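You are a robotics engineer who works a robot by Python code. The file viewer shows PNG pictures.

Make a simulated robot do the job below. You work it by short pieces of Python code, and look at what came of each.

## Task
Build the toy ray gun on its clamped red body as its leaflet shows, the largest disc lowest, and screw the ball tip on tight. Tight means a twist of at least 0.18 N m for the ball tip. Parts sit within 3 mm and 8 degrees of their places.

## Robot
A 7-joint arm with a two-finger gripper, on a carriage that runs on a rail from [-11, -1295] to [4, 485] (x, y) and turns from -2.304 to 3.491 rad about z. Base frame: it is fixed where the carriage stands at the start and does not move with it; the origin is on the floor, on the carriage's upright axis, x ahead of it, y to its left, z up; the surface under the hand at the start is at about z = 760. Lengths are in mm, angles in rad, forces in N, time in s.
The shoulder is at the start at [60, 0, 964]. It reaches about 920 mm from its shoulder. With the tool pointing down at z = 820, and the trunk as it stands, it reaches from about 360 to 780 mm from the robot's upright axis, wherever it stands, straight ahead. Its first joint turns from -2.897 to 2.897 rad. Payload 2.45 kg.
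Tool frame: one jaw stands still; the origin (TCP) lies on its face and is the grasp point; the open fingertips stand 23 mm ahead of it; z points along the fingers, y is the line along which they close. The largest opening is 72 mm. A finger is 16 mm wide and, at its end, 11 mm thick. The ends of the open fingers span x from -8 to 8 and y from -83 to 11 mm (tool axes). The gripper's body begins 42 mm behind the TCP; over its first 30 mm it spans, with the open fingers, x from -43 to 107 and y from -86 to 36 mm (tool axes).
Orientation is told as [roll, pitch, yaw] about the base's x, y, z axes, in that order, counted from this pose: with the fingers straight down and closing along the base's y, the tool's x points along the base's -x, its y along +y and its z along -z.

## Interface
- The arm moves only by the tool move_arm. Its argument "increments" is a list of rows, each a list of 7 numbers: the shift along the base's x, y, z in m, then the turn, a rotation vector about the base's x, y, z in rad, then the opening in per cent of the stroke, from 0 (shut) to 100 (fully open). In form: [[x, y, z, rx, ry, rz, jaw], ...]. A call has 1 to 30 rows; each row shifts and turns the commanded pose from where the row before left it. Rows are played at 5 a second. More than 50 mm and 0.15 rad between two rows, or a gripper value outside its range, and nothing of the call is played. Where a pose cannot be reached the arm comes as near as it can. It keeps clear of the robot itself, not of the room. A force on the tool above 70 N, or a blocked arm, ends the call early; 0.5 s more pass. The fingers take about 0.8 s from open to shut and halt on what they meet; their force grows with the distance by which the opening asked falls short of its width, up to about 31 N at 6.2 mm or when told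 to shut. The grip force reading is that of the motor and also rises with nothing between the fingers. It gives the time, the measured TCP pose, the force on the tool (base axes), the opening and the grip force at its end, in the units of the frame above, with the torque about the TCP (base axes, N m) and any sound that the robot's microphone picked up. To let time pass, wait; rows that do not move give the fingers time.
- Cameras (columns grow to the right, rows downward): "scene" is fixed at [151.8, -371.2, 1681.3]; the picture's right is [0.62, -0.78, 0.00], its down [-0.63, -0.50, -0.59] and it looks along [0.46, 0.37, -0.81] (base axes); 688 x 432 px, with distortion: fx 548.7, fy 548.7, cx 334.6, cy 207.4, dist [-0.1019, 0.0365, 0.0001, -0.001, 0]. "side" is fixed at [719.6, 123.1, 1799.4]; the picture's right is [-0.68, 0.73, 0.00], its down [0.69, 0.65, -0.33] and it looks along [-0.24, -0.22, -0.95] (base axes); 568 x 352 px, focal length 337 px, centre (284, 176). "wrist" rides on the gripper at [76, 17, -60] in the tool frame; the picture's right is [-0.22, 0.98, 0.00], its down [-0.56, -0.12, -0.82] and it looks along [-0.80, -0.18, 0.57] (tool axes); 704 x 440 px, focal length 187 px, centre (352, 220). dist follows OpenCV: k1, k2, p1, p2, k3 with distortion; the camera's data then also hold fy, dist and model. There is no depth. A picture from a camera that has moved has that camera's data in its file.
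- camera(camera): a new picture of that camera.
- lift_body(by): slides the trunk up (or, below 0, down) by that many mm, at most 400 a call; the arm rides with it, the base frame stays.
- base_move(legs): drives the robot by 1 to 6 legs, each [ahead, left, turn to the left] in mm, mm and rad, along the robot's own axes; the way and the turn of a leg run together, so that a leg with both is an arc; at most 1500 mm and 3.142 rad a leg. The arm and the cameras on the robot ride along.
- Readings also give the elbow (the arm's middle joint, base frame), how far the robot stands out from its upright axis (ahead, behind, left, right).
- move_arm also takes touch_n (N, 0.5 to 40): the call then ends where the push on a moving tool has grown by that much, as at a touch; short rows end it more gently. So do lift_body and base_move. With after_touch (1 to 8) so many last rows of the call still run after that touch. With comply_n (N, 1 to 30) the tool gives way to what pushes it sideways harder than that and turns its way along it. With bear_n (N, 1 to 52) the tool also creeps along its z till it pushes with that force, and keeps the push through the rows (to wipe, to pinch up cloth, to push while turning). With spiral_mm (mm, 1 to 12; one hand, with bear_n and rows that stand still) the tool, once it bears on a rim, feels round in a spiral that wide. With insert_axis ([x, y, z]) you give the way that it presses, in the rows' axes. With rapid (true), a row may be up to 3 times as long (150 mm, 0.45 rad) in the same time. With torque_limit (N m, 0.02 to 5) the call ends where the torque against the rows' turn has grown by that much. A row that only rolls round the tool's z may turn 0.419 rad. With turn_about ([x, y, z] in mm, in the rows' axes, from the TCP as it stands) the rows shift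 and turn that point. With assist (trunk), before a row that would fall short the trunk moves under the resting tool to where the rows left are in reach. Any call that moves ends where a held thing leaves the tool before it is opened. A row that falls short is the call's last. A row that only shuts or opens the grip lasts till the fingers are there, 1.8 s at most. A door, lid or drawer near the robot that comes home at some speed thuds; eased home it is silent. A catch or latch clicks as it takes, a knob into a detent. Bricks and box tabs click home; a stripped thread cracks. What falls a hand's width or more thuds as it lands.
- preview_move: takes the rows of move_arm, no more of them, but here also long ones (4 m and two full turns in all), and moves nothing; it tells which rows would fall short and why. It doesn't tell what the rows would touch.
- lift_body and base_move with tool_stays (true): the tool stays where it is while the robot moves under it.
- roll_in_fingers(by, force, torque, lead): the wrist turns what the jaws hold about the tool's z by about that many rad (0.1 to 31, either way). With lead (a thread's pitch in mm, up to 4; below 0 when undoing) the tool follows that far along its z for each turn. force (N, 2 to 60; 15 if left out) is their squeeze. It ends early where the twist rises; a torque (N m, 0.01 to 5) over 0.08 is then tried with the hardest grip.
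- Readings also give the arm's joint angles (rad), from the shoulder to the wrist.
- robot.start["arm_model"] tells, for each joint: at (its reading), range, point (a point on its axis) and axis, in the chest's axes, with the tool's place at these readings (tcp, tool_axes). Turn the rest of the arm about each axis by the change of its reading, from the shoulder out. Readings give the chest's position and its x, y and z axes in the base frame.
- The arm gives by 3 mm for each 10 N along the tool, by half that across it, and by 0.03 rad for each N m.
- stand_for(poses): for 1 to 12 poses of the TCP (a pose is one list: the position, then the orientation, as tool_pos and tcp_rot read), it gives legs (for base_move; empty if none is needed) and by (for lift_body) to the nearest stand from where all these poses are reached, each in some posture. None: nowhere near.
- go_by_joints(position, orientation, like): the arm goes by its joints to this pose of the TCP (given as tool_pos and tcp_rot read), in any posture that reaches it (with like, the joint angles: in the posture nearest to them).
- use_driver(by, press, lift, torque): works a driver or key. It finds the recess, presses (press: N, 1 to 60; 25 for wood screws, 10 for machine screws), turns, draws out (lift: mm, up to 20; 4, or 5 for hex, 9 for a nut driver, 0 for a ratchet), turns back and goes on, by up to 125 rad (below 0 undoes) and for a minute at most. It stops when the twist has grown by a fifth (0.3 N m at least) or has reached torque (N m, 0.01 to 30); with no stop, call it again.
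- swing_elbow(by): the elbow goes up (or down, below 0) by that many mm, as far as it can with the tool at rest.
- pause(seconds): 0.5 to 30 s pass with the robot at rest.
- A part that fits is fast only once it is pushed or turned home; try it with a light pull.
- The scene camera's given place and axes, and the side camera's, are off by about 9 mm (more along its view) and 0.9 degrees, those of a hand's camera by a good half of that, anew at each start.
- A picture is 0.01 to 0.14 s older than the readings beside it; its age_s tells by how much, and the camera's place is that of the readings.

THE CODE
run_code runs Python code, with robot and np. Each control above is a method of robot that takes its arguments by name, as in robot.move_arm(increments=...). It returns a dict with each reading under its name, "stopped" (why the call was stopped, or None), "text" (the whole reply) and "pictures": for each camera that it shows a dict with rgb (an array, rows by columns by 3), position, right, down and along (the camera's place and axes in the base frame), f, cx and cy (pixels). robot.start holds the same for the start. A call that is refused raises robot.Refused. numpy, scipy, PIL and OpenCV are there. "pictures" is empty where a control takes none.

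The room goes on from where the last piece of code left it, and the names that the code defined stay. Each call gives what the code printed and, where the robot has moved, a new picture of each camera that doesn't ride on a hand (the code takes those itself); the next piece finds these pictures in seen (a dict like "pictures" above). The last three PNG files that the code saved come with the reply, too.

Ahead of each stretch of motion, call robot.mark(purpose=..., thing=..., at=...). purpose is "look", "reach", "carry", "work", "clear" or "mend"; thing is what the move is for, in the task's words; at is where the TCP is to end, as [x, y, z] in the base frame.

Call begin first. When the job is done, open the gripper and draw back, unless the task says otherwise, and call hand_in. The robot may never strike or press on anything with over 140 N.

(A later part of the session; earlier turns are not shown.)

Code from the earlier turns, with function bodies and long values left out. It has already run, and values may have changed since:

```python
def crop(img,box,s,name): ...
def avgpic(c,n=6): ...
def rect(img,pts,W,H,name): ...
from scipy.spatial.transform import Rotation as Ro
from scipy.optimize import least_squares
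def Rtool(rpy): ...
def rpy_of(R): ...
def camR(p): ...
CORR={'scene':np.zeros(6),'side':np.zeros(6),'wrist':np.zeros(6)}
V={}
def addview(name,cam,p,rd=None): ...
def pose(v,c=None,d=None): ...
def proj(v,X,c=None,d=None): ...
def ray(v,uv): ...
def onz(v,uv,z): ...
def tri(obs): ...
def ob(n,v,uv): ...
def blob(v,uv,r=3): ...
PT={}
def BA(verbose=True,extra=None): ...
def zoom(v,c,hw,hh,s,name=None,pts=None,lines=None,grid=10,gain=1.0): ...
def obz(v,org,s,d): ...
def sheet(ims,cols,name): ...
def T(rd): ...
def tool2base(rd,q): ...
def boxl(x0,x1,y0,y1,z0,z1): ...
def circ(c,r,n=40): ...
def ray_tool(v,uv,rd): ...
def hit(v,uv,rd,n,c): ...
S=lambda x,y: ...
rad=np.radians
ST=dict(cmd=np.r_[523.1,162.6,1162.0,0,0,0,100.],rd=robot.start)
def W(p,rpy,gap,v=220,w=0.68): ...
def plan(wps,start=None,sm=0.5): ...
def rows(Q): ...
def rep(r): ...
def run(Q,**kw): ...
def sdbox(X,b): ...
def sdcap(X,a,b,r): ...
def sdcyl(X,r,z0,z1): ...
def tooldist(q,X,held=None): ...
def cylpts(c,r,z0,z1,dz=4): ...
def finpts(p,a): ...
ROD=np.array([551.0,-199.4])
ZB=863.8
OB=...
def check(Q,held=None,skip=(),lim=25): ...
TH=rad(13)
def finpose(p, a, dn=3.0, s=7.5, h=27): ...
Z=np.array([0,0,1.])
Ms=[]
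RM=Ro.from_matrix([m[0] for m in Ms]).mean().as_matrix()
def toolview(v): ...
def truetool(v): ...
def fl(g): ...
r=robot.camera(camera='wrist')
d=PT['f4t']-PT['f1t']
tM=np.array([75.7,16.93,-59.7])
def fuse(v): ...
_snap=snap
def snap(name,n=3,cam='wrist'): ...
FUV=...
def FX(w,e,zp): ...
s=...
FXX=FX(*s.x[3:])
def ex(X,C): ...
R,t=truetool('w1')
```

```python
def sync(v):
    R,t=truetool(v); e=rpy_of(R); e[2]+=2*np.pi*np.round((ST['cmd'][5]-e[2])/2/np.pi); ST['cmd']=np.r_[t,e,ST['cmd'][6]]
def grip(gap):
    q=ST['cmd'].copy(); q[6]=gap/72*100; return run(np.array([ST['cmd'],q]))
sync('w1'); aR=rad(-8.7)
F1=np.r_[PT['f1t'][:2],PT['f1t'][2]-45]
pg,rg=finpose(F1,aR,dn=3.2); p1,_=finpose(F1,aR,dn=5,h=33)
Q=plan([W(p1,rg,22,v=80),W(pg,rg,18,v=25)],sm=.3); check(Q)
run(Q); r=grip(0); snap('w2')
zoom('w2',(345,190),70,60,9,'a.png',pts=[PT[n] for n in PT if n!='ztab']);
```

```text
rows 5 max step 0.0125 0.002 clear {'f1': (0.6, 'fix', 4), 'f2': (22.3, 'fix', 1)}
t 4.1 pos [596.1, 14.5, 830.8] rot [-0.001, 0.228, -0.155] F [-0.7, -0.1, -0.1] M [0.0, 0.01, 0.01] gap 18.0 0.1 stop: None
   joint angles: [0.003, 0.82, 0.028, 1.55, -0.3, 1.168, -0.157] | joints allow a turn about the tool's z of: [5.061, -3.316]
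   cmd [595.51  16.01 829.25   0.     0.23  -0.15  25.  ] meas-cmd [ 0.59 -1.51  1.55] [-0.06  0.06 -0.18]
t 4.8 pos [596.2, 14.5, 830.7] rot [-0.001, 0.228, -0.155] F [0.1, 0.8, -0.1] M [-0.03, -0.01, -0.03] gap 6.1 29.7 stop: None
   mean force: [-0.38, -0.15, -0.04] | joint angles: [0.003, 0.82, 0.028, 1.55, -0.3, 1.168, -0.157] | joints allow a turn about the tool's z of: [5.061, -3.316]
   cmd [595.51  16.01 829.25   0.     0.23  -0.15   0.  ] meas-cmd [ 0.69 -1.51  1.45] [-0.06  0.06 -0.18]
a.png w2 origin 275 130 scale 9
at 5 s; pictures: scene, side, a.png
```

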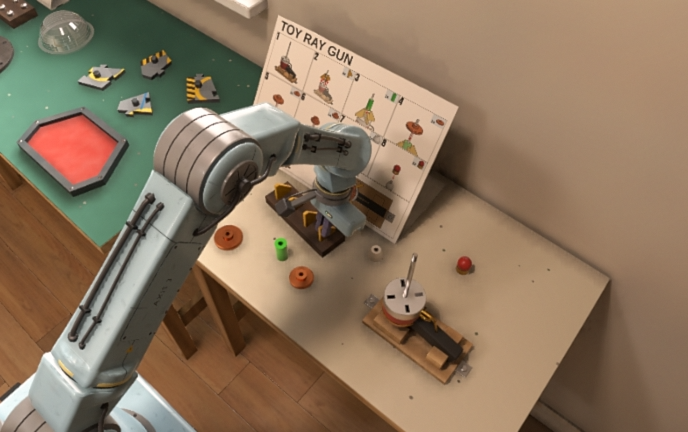

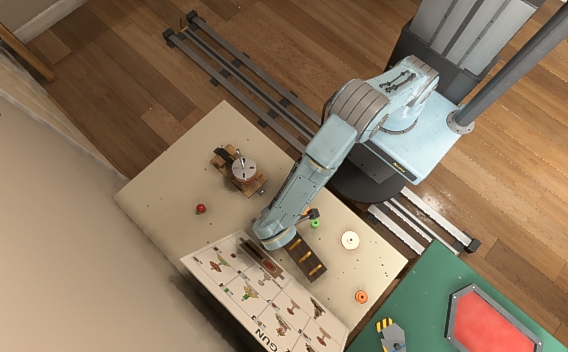

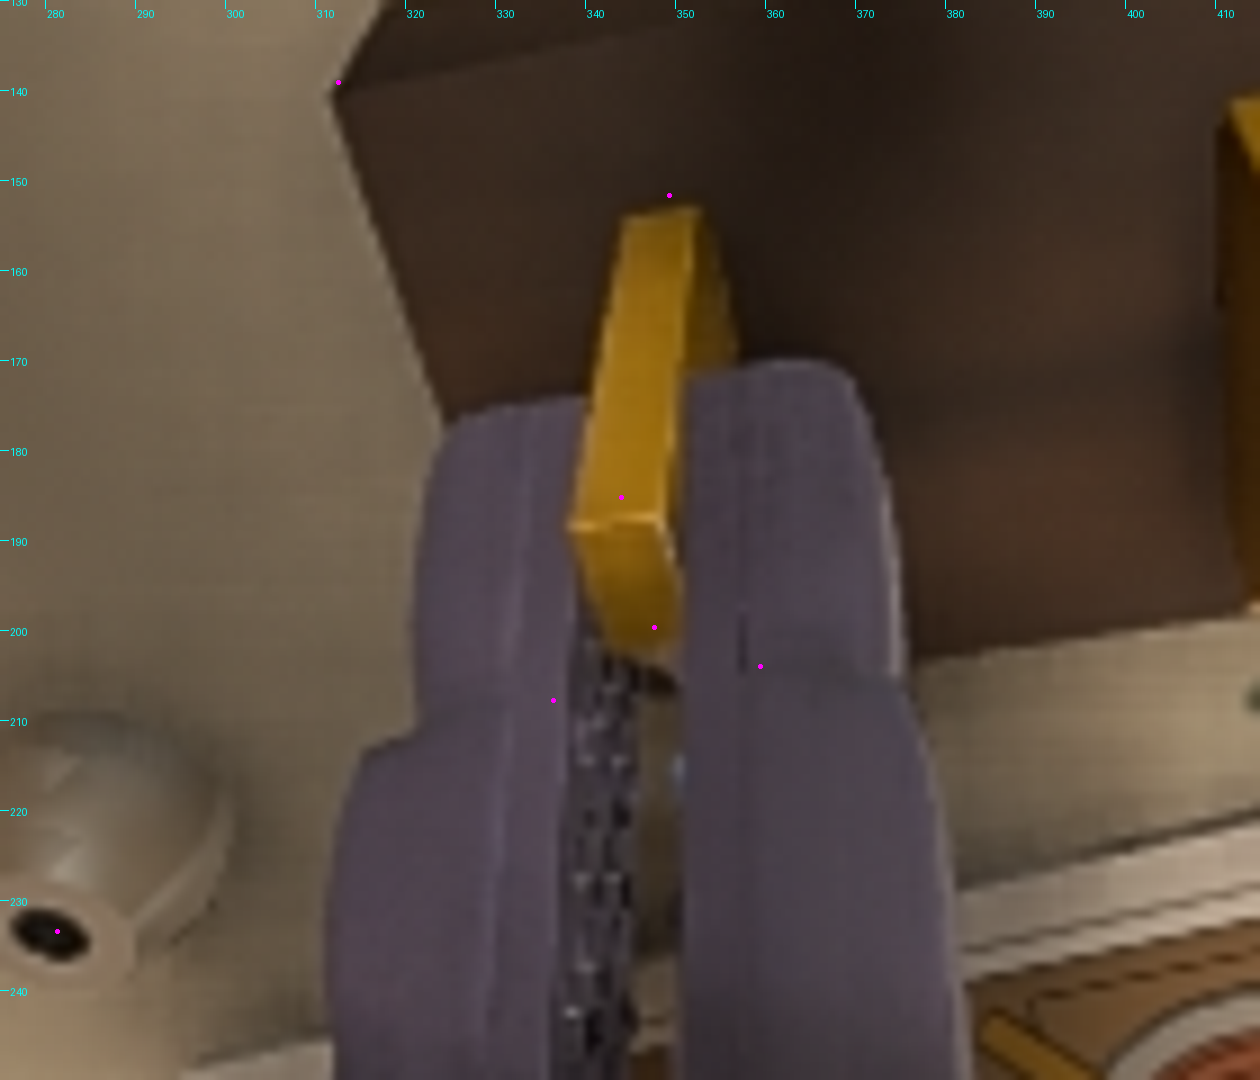

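```python
def allpts(): return [PT[n] for n in PT if n!='ztab']
zoom('w2',(352,220),352,220,2.2,'a.png',pts=allpts(),grid=50)
zoom('w2',(500,160),100,50,7.5,'b.png',pts=allpts());
```

```text
a.png w2 origin 0 0 scale 2.2
b.png w2 origin 400 110 scale 7.5
at 5 s; pictures: a.png, b.png
```

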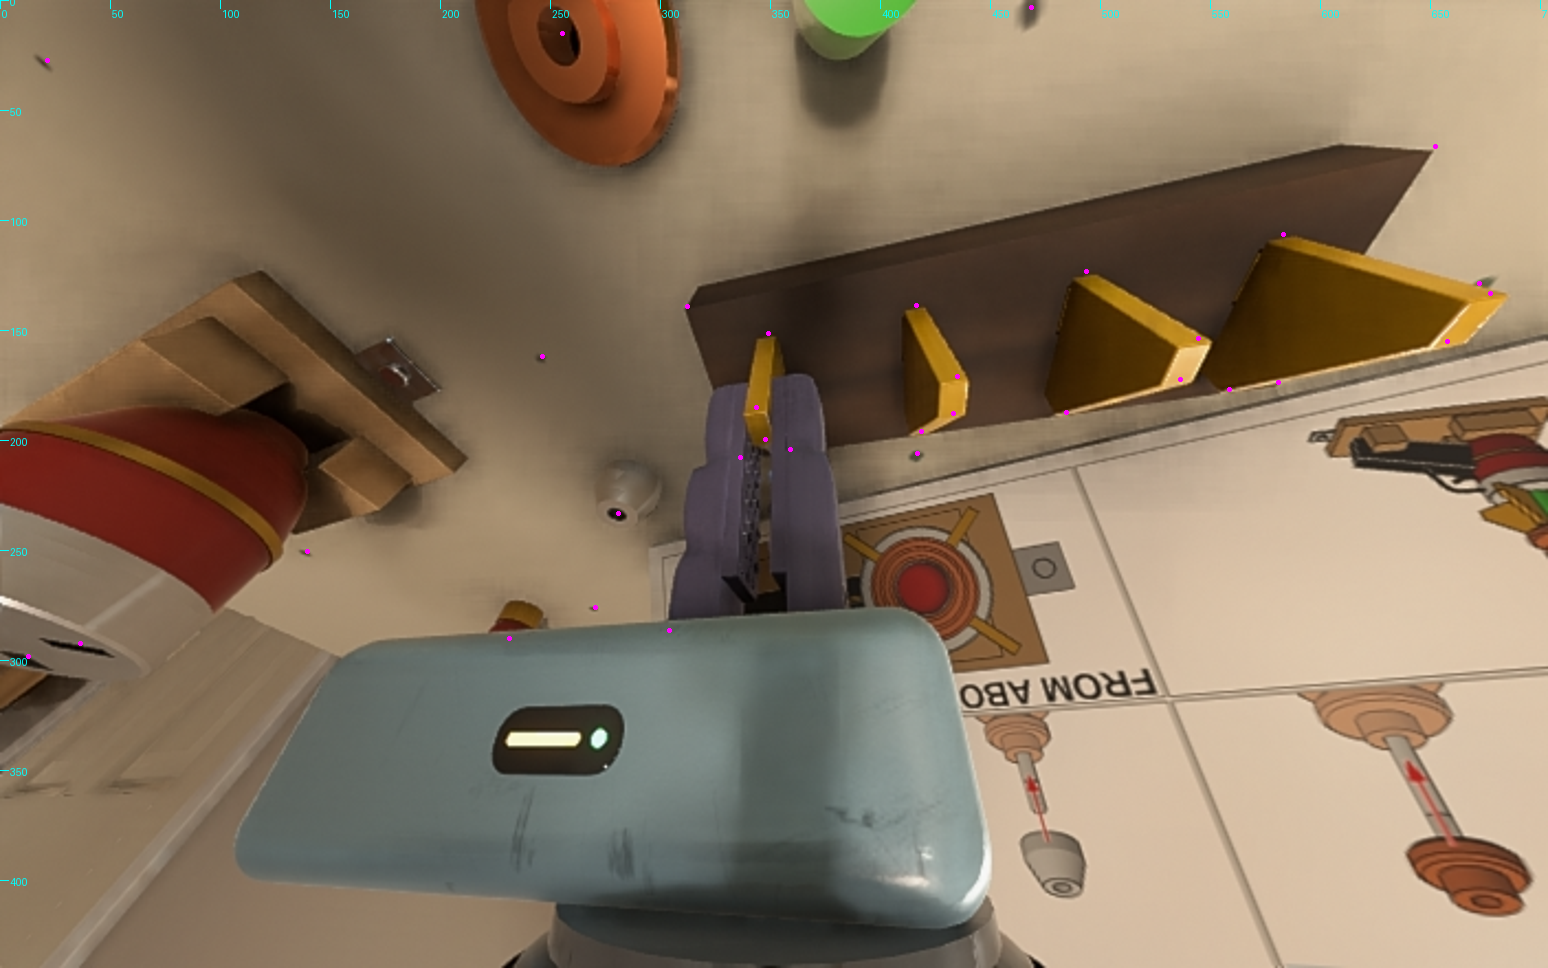

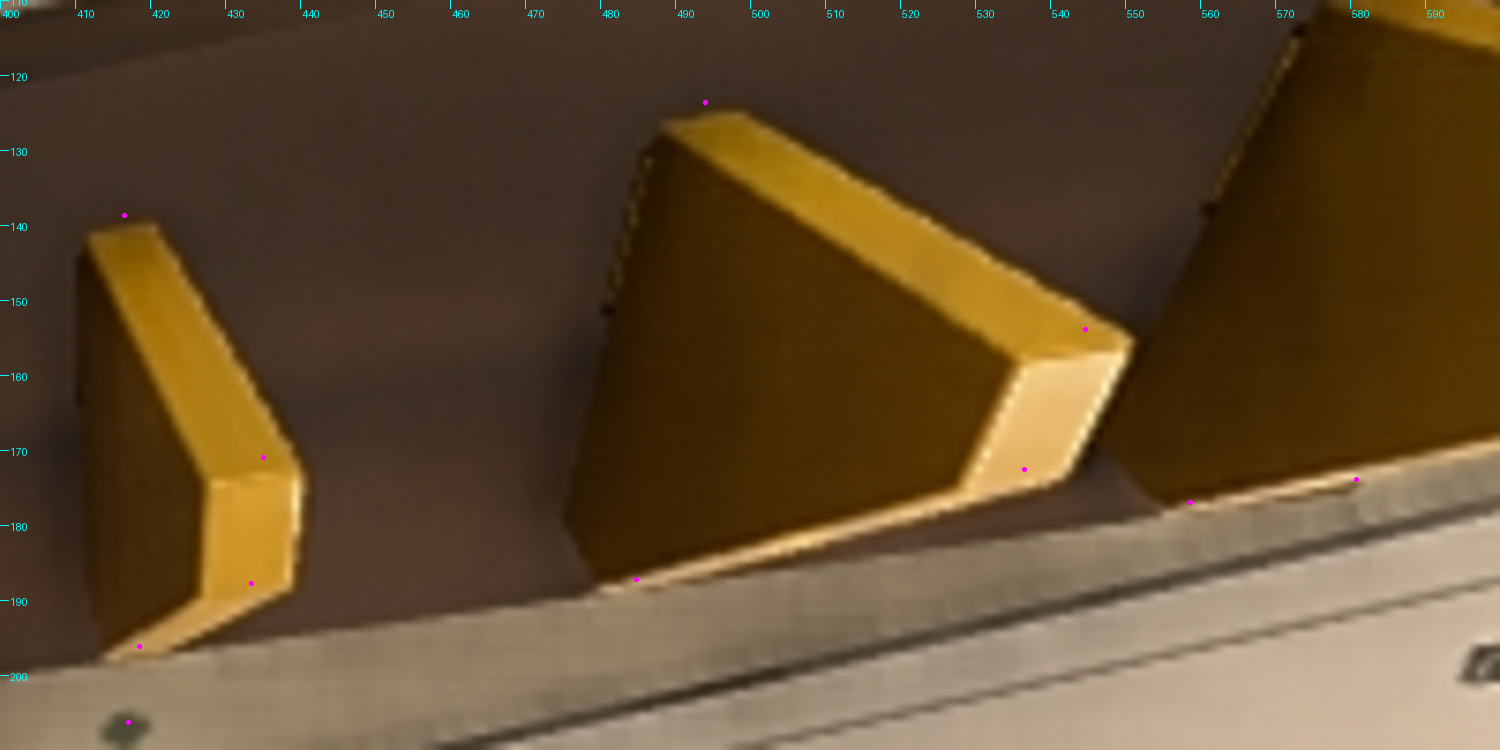

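```python
obz('w2',(275,130),9,dict(f1b=(661,211),f1t=(616,519),f1o=(645,651),rk4=(330,97),cone=(50,935)))
obz('w2',(400,110),7.5,dict(f2b=(121,229),f2t=(255,476),f2o=(247,594),f2p=(134,657),f3b=(700,116),f3t=(1077,352),f3o=(1014,484),f3p=(630,590),rk2=(1353,490)))
ob('rk1','w2',(1433/2.2,151/2.2))
for n,r_ in [('k7',5),('k8',4),('k9',6),('k11',3),('k12',3)]: ob(n,'w2',blob('w2',proj('w2',PT[n])[0]+[-.7,.5],r_))
BA(extra=ex,verbose=False)
for v in('w1','w2'):
    R,t=truetool(v); print(v,t,np.degrees(rpy_of(R)),V[v]['d'])
print(ST['cmd'])
for n in['f1b','f1t','f1o','f1p']: print(n,PT[n],R.T@(PT[n]-t))
def body():
    global ROD,ZB
    c=np.mean([PT[s] for s in('sA','sB','sC','sD')],0); ROD=c[:2]; ZB=c[2]
    an=[np.degrees(np.arctan2(*(PT[s]-c)[[1,0]])) for s in('sA','sB','sC','sD')]; rr=[np.linalg.norm((PT[s]-c)[:2]) for s in('sA','sB','sC','sD')]
    OB['rod']=cylpts(ROD,4.2,ZB,ZB+132,2); print('body',c,np.array(an),np.array(rr),PT['rodT'])
body()
FINH=[(-38,12,-6,0,5,70)]
def U(a): return np.array([np.cos(a),np.sin(a),0])
def slotpose(a,up,**k): return finpose(np.r_[ROD,ZB+up]+15.5*U(a),a,**k)
aD=rad(-45.3)
p0=ST['cmd'][:3].copy(); r0=ST['cmd'][3:6].copy()
ps,rs=slotpose(aD,28)
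Q=plan([W(p0+32*Z,r0,0,v=60),W([604,-40,935],[0,TH,rad(-18)],0),W(ps+22*U(rad(10))+28*Z,rs,0),W(ps,rs,0,v=90)])
res=check(Q,FINH,skip=('f1',),lim=40)
```

```text
w1 [595.6   19.77 863.9 ] [ 0.04 13.12 -8.49] [ 0.17 -0.33  0.42 -0.    0.    0.  ]
w2 [595.66  14.93 830.03] [-0.09 12.97 -8.87] [-0.31  0.31 -0.45  0.   -0.    0.  ]
[595.51  16.01 829.25   0.     0.23  -0.15   0.  ]
f1b [583.09  14.34 781.5 ] [ 1.12 -2.44 50.06]
f1t [582.71  14.64 825.57] [11.43 -2.27  7.21]
f1o [591.59  13.04 826.32] [ 2.8  -2.49  4.46]
f1p [621.51   8.51 791.3 ] [-34.54  -2.3   31.79]
body [ 552.58 -199.51  864.57] [  44.91  134.38 -135.05  -45.98] [23.69 23.55 23.55 23.53] [ 552.83 -199.2   996.3 ]
rows 13 max step 0.0449 0.121 clear {'dM': (39.9, 'held0', 2), 'f2': (25.2, 'fix', 1), 'rod': (-2.8, 'held0', 12), 'body': (4.7, 'held0', 12)}
at 5 s; pictures: none, as the robot has not moved
```

```python
FINH=[(-10,12,-6,0,4,20),(-38,9,-6,0,20,35),(-38,5,-6,0,35,50),(-18,0,-6,0,50,68)]
sync('w2'); p0=ST['cmd'][:3].copy(); r0=ST['cmd'][3:6].copy()
aD=rad(-45.4); ps,rs=slotpose(aD,28,dn=2.4)
Q=plan([W(p0+32*Z,r0,0,v=60),W([604,-40,935],[0,TH,rad(-18)],0),W(ps+22*U(rad(10))+28*Z,rs,0),W(ps,rs,0,v=90)])
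res=check(Q,FINH,skip=('f1',),lim=40)
assert min(v[0] for v in res.values())>4
robot.mark(purpose='carry',thing='first fin',at=[float(x) for x in slotpose(aD,0)[0]])
run(Q); snap('w3'); OB.pop('f1'); snap('sc3',cam='scene')
zoom('w3',(352,220),352,220,2.2,'a.png',pts=allpts(),grid=50)
zoom('w3',(345,130),75,75,8,'b.png',pts=allpts())
zoom('sc3',[565,-215,900],45,45,12,'c.png');
```

```text
rows 13 max step 0.0449 0.121 clear {'f2': (26.2, 'fix', 0), 'rod': (2.2, 'box', 7), 'body': (7.9, 'held3', 12)}
Traceback (most recent call last):
  File "code18", line 7, in <module>
    assert min(v[0] for v in res.values())>4
           ^^^^^^^^^^^^^^^^^^^^^^^^^^^^^^^^^
AssertionError
at 5 s; pictures: none, as the robot has not moved
```

```python
Q=plan([W(p0+32*Z,r0,0,v=60),W([604,-55,965],[0,TH,rad(-20)],0),W(ps+22*U(rad(10))+38*Z,rs,0),W(ps,rs,0,v=90)])
res=check(Q,FINH,skip=('f1',),lim=40)
assert min(v[0] for v in res.values())>6
robot.mark(purpose='carry',thing='first fin',at=[float(x) for x in slotpose(aD,0)[0]])
run(Q); snap('w3'); OB.pop('f1'); snap('sc3',cam='scene')
zoom('w3',(352,220),352,220,2.2,'a.png',pts=allpts(),grid=50)
zoom('w3',(345,130),75,75,8,'b.png',pts=allpts())
zoom('sc3',[565,-215,900],45,45,12,'c.png');
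```

```text
rows 14 max step 0.0442 0.123 clear {'f2': (26.2, 'fix', 0), 'rod': (7.4, 'held1', 13), 'body': (7.9, 'held3', 13)}
t 7.9 pos [574.0, -218.2, 942.5] rot [0.001, 0.217, -0.796] F [-0.1, -0.4, 1.0] M [0.01, -0.02, 0.0] gap 6.1 30.3 stop: None
   joint angles: [0.344, 0.717, -0.147, 1.372, -0.264, 1.511, -0.18] | joints allow a turn about the tool's z of: [4.712, -3.316]
   cmd [ 574.07 -217.89  941.98    0.      0.23   -0.79    0.  ] meas-cmd [-0.07 -0.31  0.52] [ 0.06 -0.57 -0.21]
a.png w3 origin 0 0 scale 2.2
b.png w3 origin 270 55 scale 8
c.png sc3 origin 374 240 scale 12
at 8 s; pictures: scene, side, a.png, b.png, c.png
```

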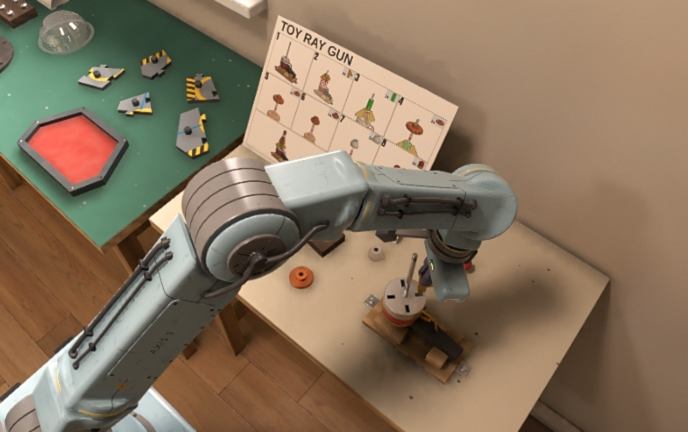

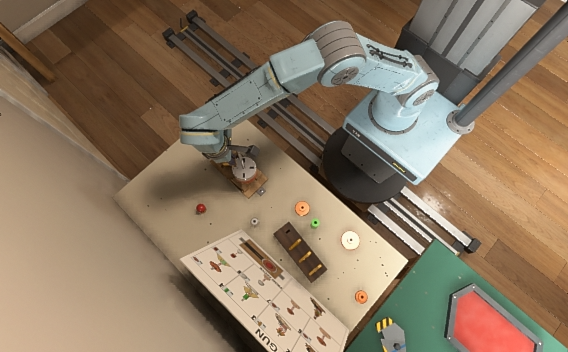

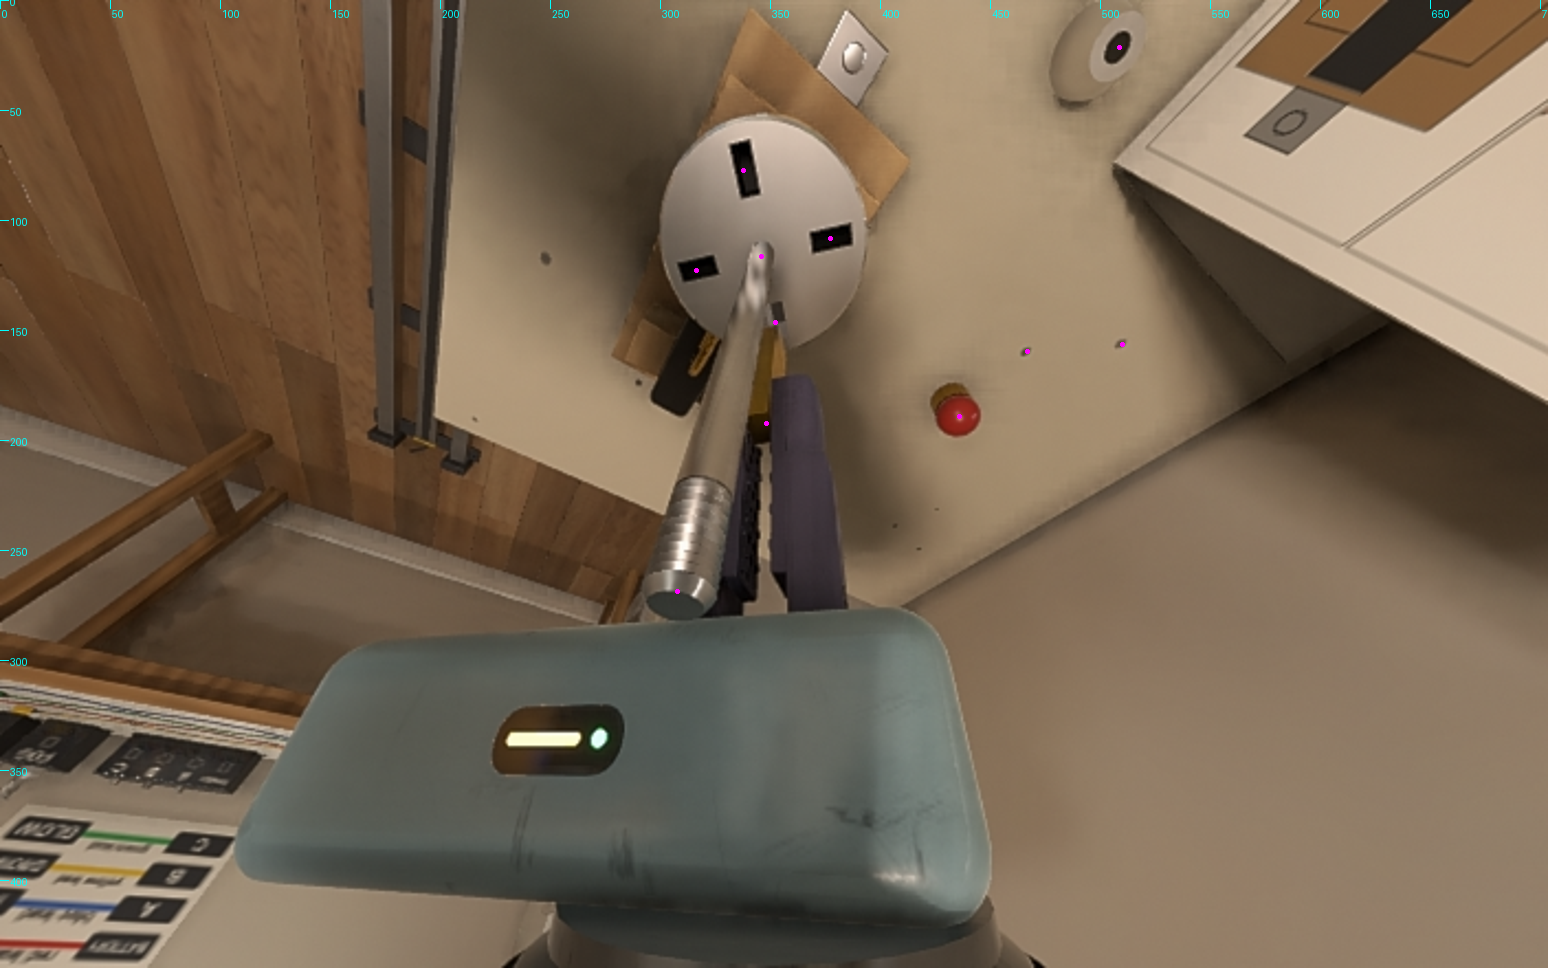

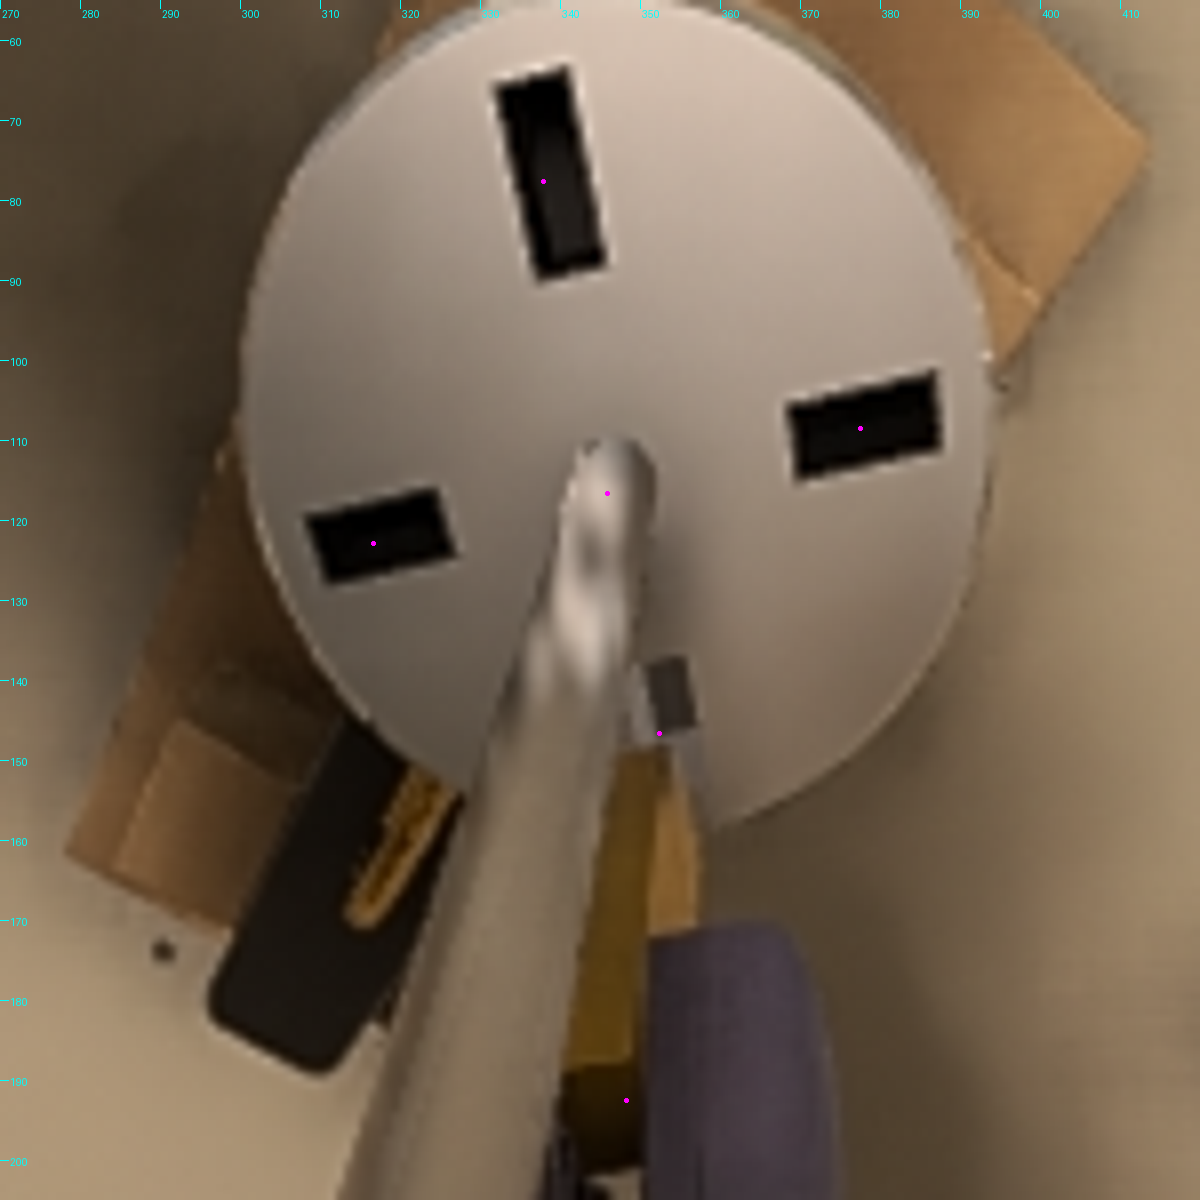

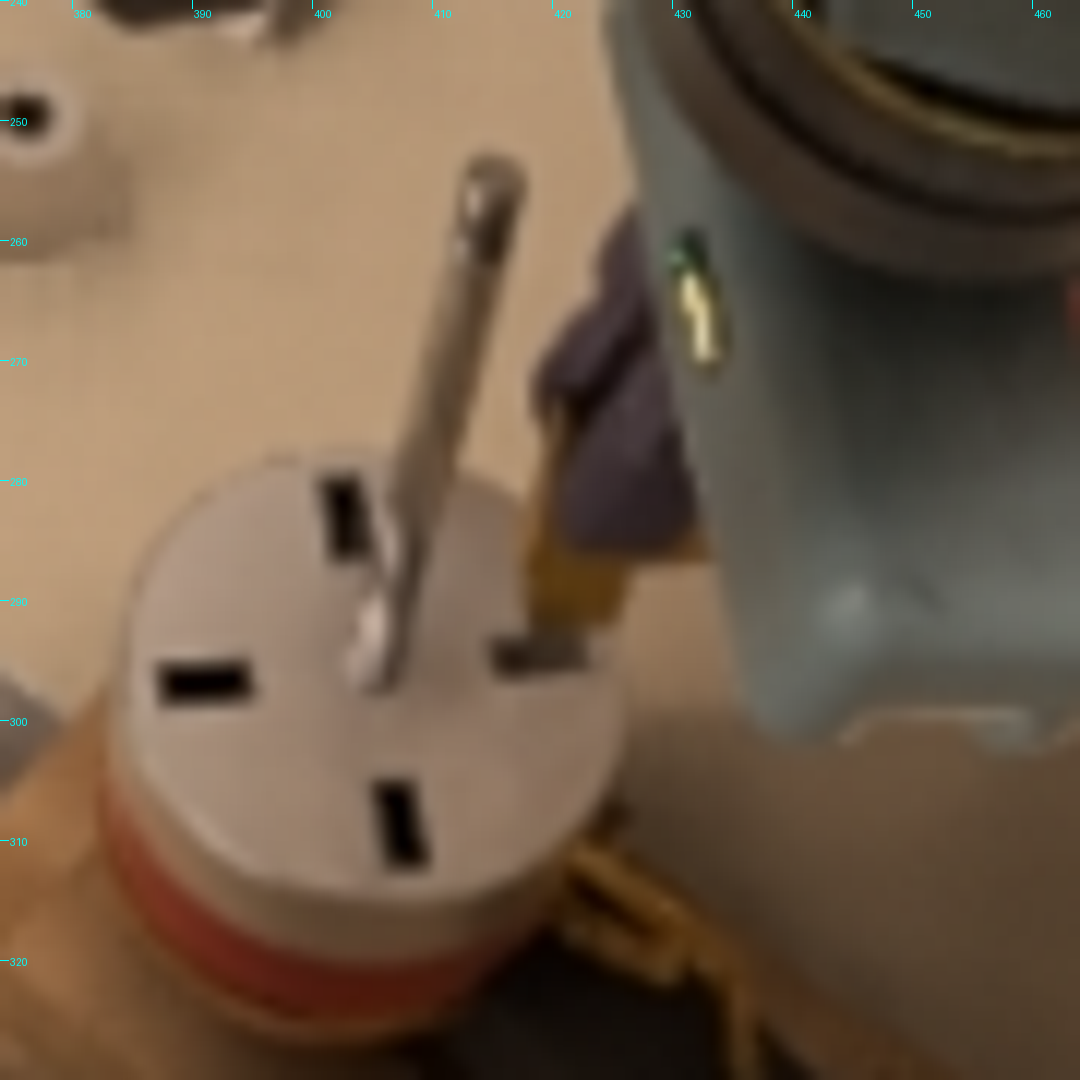

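```python
def slotl(a,z=None,r0=16.6,r1=30.6,w=3.3):
    n=U(a+np.pi/2); c=np.r_[ROD,ZB if z is None else z]
    return [c+U(a)*s+n*t for s,t in[(r0,-w),(r1,-w),(r1,w),(r0,w),(r0,-w)]]
SL=[slotl(aD+k*np.pi/2) for k in range(4)]
sheet([zoom('w3',(352,155),22,25,17,gain=1.6,grid=5),zoom('w3',(352,155),22,25,17,gain=1.6,lines=SL,grid=5)],2,'a.png')
sheet([zoom('sc',PT['sD'],14,14,20,grid=5),zoom('sc3',PT['sD'],14,14,20,gain=1.3,grid=5),zoom('si',PT['sD'],14,14,20,grid=5),zoom('w1',PT['sD'],14,14,20,gain=2,grid=5)],2,'b.png')
```

```text
None w3 origin 330 130 scale 17
None w3 origin 330 130 scale 17
None sc origin 404 280 scale 20
None sc3 origin 404 280 scale 20
None si origin 221 153 scale 20
None w1 origin 50 244 scale 20
at 8 s; pictures: a.png, b.png
```

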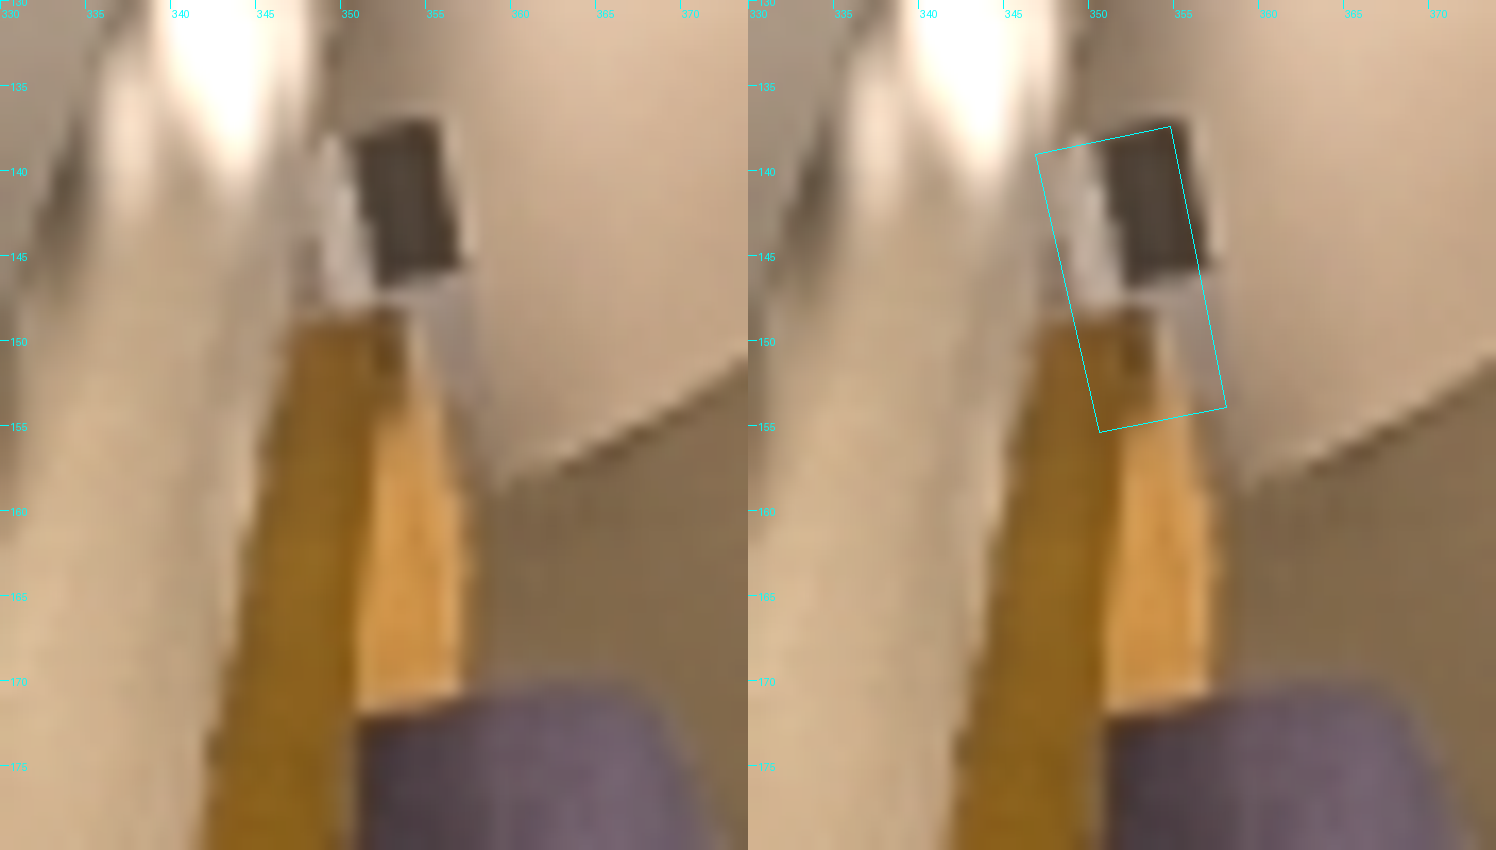

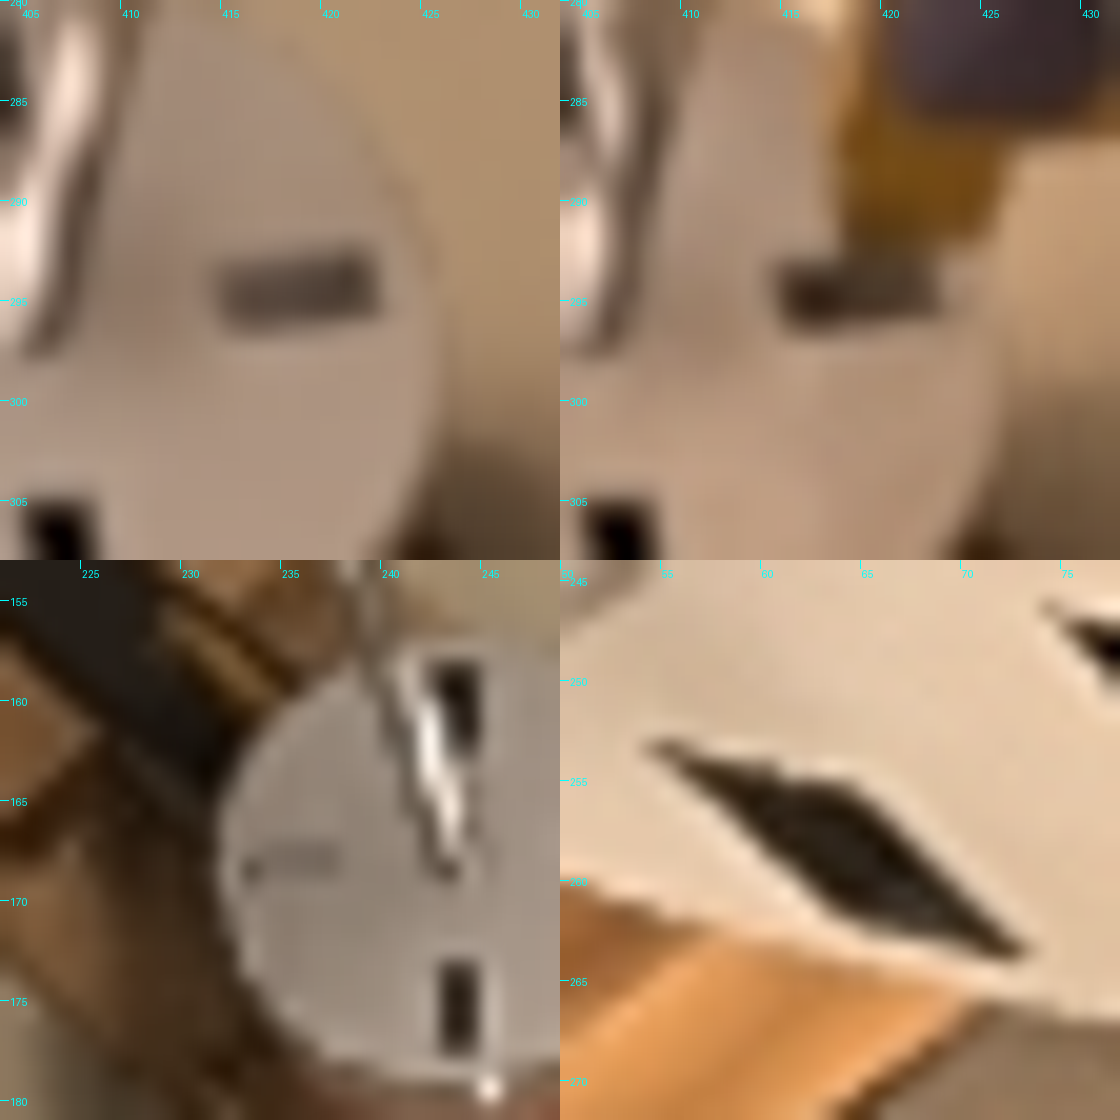

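```python
from scipy.ndimage import map_coordinates
def samp(v,X,ch=None):
    uv=proj(v,X); im=V[v]['p']['rgb'].astype(float)
    if ch is None: return map_coordinates(im.mean(2),[uv[:,1]-.5,uv[:,0]-.5],order=1)
    return np.c_[tuple(map_coordinates(im[...,c],[uv[:,1]-.5,uv[:,0]-.5],order=1) for c in range(3))]
SA={'sD':0,'sA':1,'sB':2,'sC':3}
def slotobs(v,n,store=True):
    a=aD+SA[n]*np.pi/2; c=PT[n].copy()
    s,t=np.meshgrid(np.arange(-9.5,9.6,.1),np.arange(-5.5,5.6,.1)); s=s.ravel();t=t.ravel()
    for it in range(4):
        X=c+s[:,None]*U(a)+t[:,None]*U(a+np.pi/2); g=samp(v,X)
        e=(abs(s)>9)|(abs(t)>5); A=np.c_[s,t,s*0+1]; bg=A@np.linalg.lstsq(A[e],g[e],rcond=None)[0]
        lo=np.median(g[(abs(s)<5)&(abs(t)<2)]); w=np.clip(((bg-g)/(bg-lo)-.2)/.6,0,1); c=(X*w[:,None]).sum(0)/w.sum()
    C=np.cov(np.c_[s,t].T,aweights=w); print(v,n,'shift',c-PT[n],'size',np.sqrt(12*np.diag(C)),'ang %.1f'%np.degrees(.5*np.arctan2(2*C[0,1],C[0,0]-C[1,1])))
    if store: ob(n,v,proj(v,c)[0])
for n in('sA','sB','sC'): slotobs('w3',n)
for n in('sA','sB','sD'): slotobs('w1',n)
for n,r_ in [('k10',4),('k11',4)]: ob(n,'w3',blob('w3',proj('w3',PT[n])[0],r_))
ob('cone','w3',(1117.5/2.2,47/2.2)); ob('ball','w3',(958/2.2,415.5/2.2)); ob('rodT','w3',(681/2.2,604/2.2))
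BA(extra=ex,verbose=False); body(); print(CORR['wrist'][:3],np.degrees(CORR['wrist'][3:]),PT['ztab'])
R2,t2=truetool('w2'); FT={n:R2.T@(PT[n]-t2) for n in['f1b','f1t','f1o','f1p']}; print(FT)
R,t=truetool('w3'); print(t,np.degrees(rpy_of(R)),ST['cmd'][:3],np.degrees(ST['cmd'][3:6]))
def toslot(X,a): return (np.atleast_2d(X)-np.r_[ROD,ZB])@np.array([U(a),U(a+np.pi/2),Z]).T
for n in FT: print(n,toslot(R@FT[n]+t,aD),proj('w3',R@FT[n]+t))
def onplane(v,uv,p,n):
    o,d=ray(v,uv); return o+d*((p-o)@n)/(d@n)
nD=U(aD+np.pi/2)
for uv in[(418.4,292.5),(425.2,292.1),(426.3,287),(430,286.8),(418.0,287.5)]: print(uv,toslot(onplane('sc3',uv,np.r_[ROD,ZB]-3*nD,nD),aD),toslot(onplane('sc3',uv,np.r_[ROD,ZB]+3*nD,nD),aD))
for uv in[(353.4,148.1),(351.9,153.3)]: print(uv,toslot(onplane('w3',uv,np.r_[ROD,ZB]+17.3*U(aD),U(aD)),aD))
print('slot D rim corner',toslot(onz('w3',(355.8,136.8),ZB),aD),'floor corner',toslot(onplane('w3',(352.1,147),np.r_[ROD,ZB]+30.6*U(aD),U(aD)),aD))
```

```text
w3 sA shift [ 0.31  0.25 -0.  ] size [13.28  6.21] ang -0.5
w3 sB shift [ 0.54  0.49 -0.  ] size [13.4   6.26] ang -0.1
w3 sC shift [0.35 0.86 0.  ] size [13.21  6.23] ang -0.4
w1 sA shift [ 0.21 -0.04 -0.  ] size [13.31  5.88] ang 0.9
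w1 sB shift [ 0.14 -0.12 -0.  ] size [13.06  5.99] ang -1.1
w1 sD shift [ 0.24  0.2  -0.  ] size [13.19  6.14] ang -0.4
body [ 553.05 -199.06  864.67] [  44.76  134.46 -135.61  -46.04] [23.58 23.57 23.37 23.72] [ 553.23 -198.87  997.75]
[-0.38 -0.09 -4.18] [-0.32  0.12 -0.19] 759.5109548108751
{'f1b': array([ 1.28, -2.37, 49.87]), 'f1t': array([11.58, -2.23,  7.07]), 'f1o': array([ 2.96, -2.44,  4.32]), 'f1p': array([-34.46,  -2.16,  31.67])}
[ 574.18 -218.09  942.52] [  0.08  12.45 -45.55] [ 574.07 -217.89  941.98] [  0.   13.  -45.4]
f1b [[16.39 -0.58 29.42]] [[348.52 153.35]]
f1t [[15.56 -0.5  73.43]] [[343.31 187.59]]
f1o [[24.56 -0.74 74.26]] [[346.76 202.19]]
f1p [[55.21 -0.5  39.49]] [[358.87 205.49]]
(418.4, 292.5) [[20.39 -3.   13.9 ]] [[23.09  3.    1.56]]
(425.2, 292.1) [[31.88 -3.   13.25]] [[34.76  3.    0.89]]
(426.3, 287) [[31.05 -3.   31.59]] [[33.92  3.   19.51]]
(430, 286.8) [[37.23 -3.   31.18]] [[40.19  3.   19.1 ]]
(418.0, 287.5) [[17.27 -3.   32.3 ]] [[19.93  3.   20.23]]
(353.4, 148.1) [[17.3   2.29 19.51]]
(351.9, 153.3) [[17.3   1.57 28.22]]
slot D rim corner [[16.29  3.68  0.  ]] floor corner [[ 30.6   -3.31 -17.95]]
at 8 s; pictures: none, as the robot has not moved
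```

```python
for f_,qs in[('f3b',[(648,146),(606,316)]),('f4b',[(1301,24),(1205,215)]),('f2b',[(80,255),(79,406)])]:
    print(f_,[ (np.round((onz('w2',(400+q[0]/7.5,110+q[1]/7.5),PT[f_][2])-PT[f_])@np.array([U(aR),U(aR+np.pi/2)]).T,1)) for q in qs], (PT[f_[:2]+'t']-PT[f_])@np.array([U(aR),U(aR+np.pi/2),Z]).T)
def finlines(b,u,n,up,t0=1.7,t1=14.3,L=16):
    o=[(0,0),(0,44.5),(9,44.5),(39,9),(39,0),(t1,0),(t1,-L),(t0,-L),(t0,0),(0,0)]
    return [[b+u*s+up*h+n*t for s,h in o] for t in(-3,3)]
Rr=R@R2.T
FL=finlines(R@FT['f1b']+t,Rr@U(aR),Rr@U(aR+np.pi/2),Rr@Z)
SL=[slotl(aD+k*np.pi/2,r0=16.9,r1=30.2,w=3.15) for k in range(4)]
sheet([zoom('sc3',(420,286),16,16,23,gain=1.6,grid=5,lines=FL+SL),zoom('w3',(352,152),16,16,23,gain=1.6,lines=SL+FL,grid=5)],2,'a.png')
```

```text
f3b [array([ 1.7, -3.4]), array([16.1, -3.4])] [ 0.16 -0.28 43.71]
f4b [array([ 1.7, -3.4]), array([16.1, -3.3])] [ 0.36 -0.25 43.4 ]
f2b [array([ 1.7, -3.4]), array([16.1, -3.6])] [-0.59 -0.39 44.59]
None sc3 origin 404 270 scale 23
None w3 origin 336 136 scale 23
at 8 s; pictures: a.png
```

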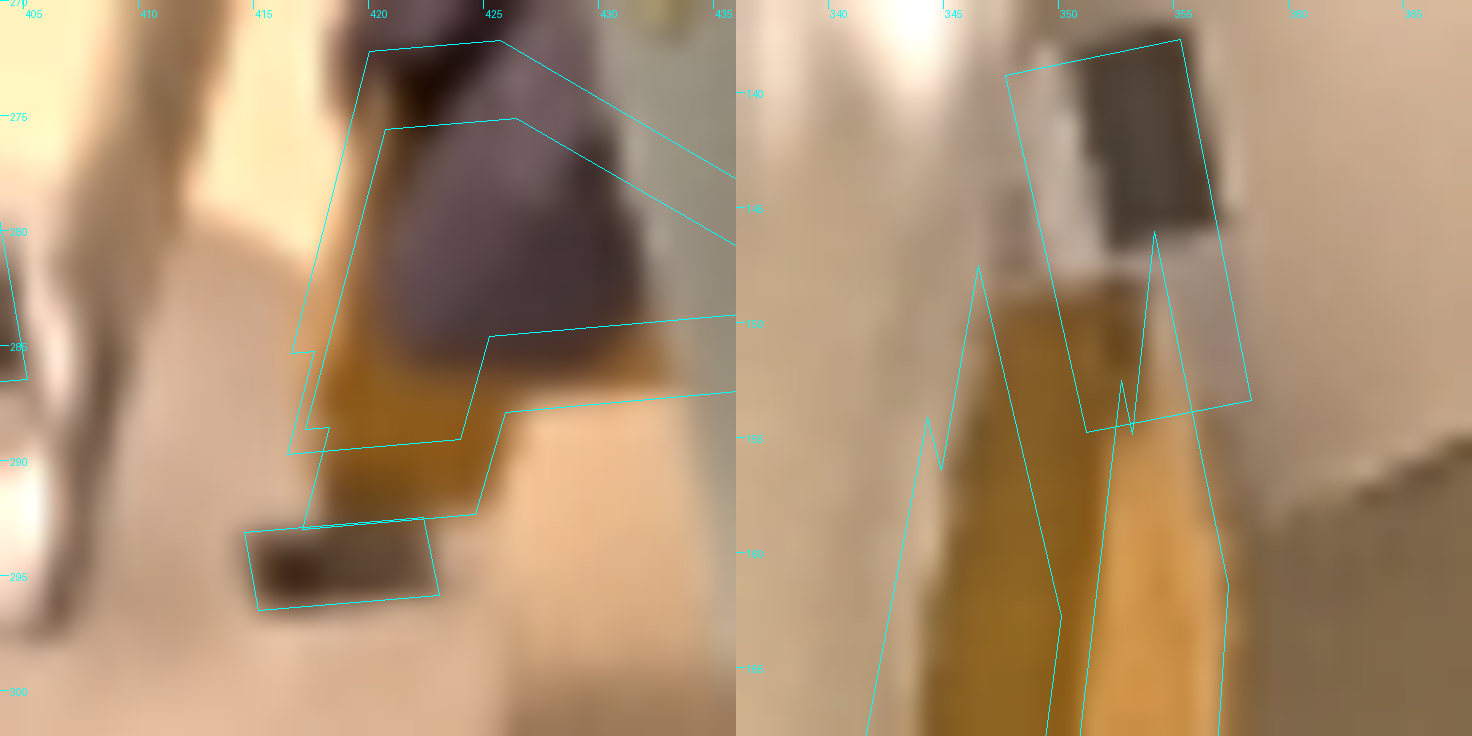

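```python
def ex(X,C):
    A,B,Cc,D=[X[s] for s in('sA','sB','sC','sD')]; c=(A+B+Cc+D)/4; u=A-Cc; w=B-D
    return np.r_[(proj('t0',FXX,C['wrist'])-FUV).ravel()/0.5,(A+Cc-B-D)/0.05,(u[0]-w[1])/.1,(u[1]+w[0])/.1,u[2]/.1,w[2]/.1,(X['rodT'][:2]-c[:2])/.2]
BA(extra=ex,verbose=False); body()
aD=np.arctan2(*(PT['sD']-PT['sB'])[[1,0]])
R2,t2=truetool('w2'); FT={n:R2.T@(PT[n]-t2) for n in['f1b','f1t','f1o','f1p']}
tip=FT['f1b']+R2.T@(9*U(aR)-15.5*Z)      # tab tip in tool axes
R,t=truetool('w3'); print('tab tip',tip,toslot(R@tip+t,aD))
sync('w3')
def tabpose(a,h,tip,th=rad(13.15)):
    e=np.array([0,th,a]); return np.r_[ROD,ZB+h]+23.55*U(a)-Rtool(e)@tip,e
Q=plan([W(*tabpose(aD,5,tip),0,v=24),W(*tabpose(aD,-17,tip),0,v=18)],sm=.2); check(Q,skip=('body',))
r=run(Q,touch_n=6); snap('w4')
print(toslot(tool2base(r,tip),aD))
zoom('w4',(345,150),75,75,8,'a.png',pts=allpts());
```

```text
body [ 553.09 -198.92  864.73] [  44.49  134.49 -135.51  -45.51] [23.49 23.5  23.49 23.5 ] [ 553.17 -198.88  997.75]
tab tip [-10.94  -2.29  62.9 ] [[25.58 -0.58 14.  ]]
rows 9 max step 0.0048 0.007 clear {'rod': (5.2, 'stalk', 8)}
t 10.6 pos [574.2, -218.2, 913.4] rot [0.004, 0.23, -0.793] F [0.1, 0.1, 0.7] M [-0.02, -0.03, -0.04] gap 6.1 29.7 stop: stopped in row 9: the force on the tool changed by as much as was asked; the commanded pose now lies on the row's line, as far along as the tool got
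   joint angles: [0.346, 0.752, -0.141, 1.403, -0.227, 1.44, -0.162] | joints allow a turn about the tool's z of: [4.712, -3.316] | stopped in row 9: the force on the tool changed by as much as was asked; the commanded pose now lies on the row's line, as far along as the tool got
   cmd [ 574.2  -218.2   913.4     0.      0.23   -0.79    0.  ] meas-cmd [0. 0. 0.] [0. 0. 0.]
[[ 24.86  -0.49 -15.08]]
a.png w4 origin 270 75 scale 8
at 11 s; pictures: scene, side, a.png
```

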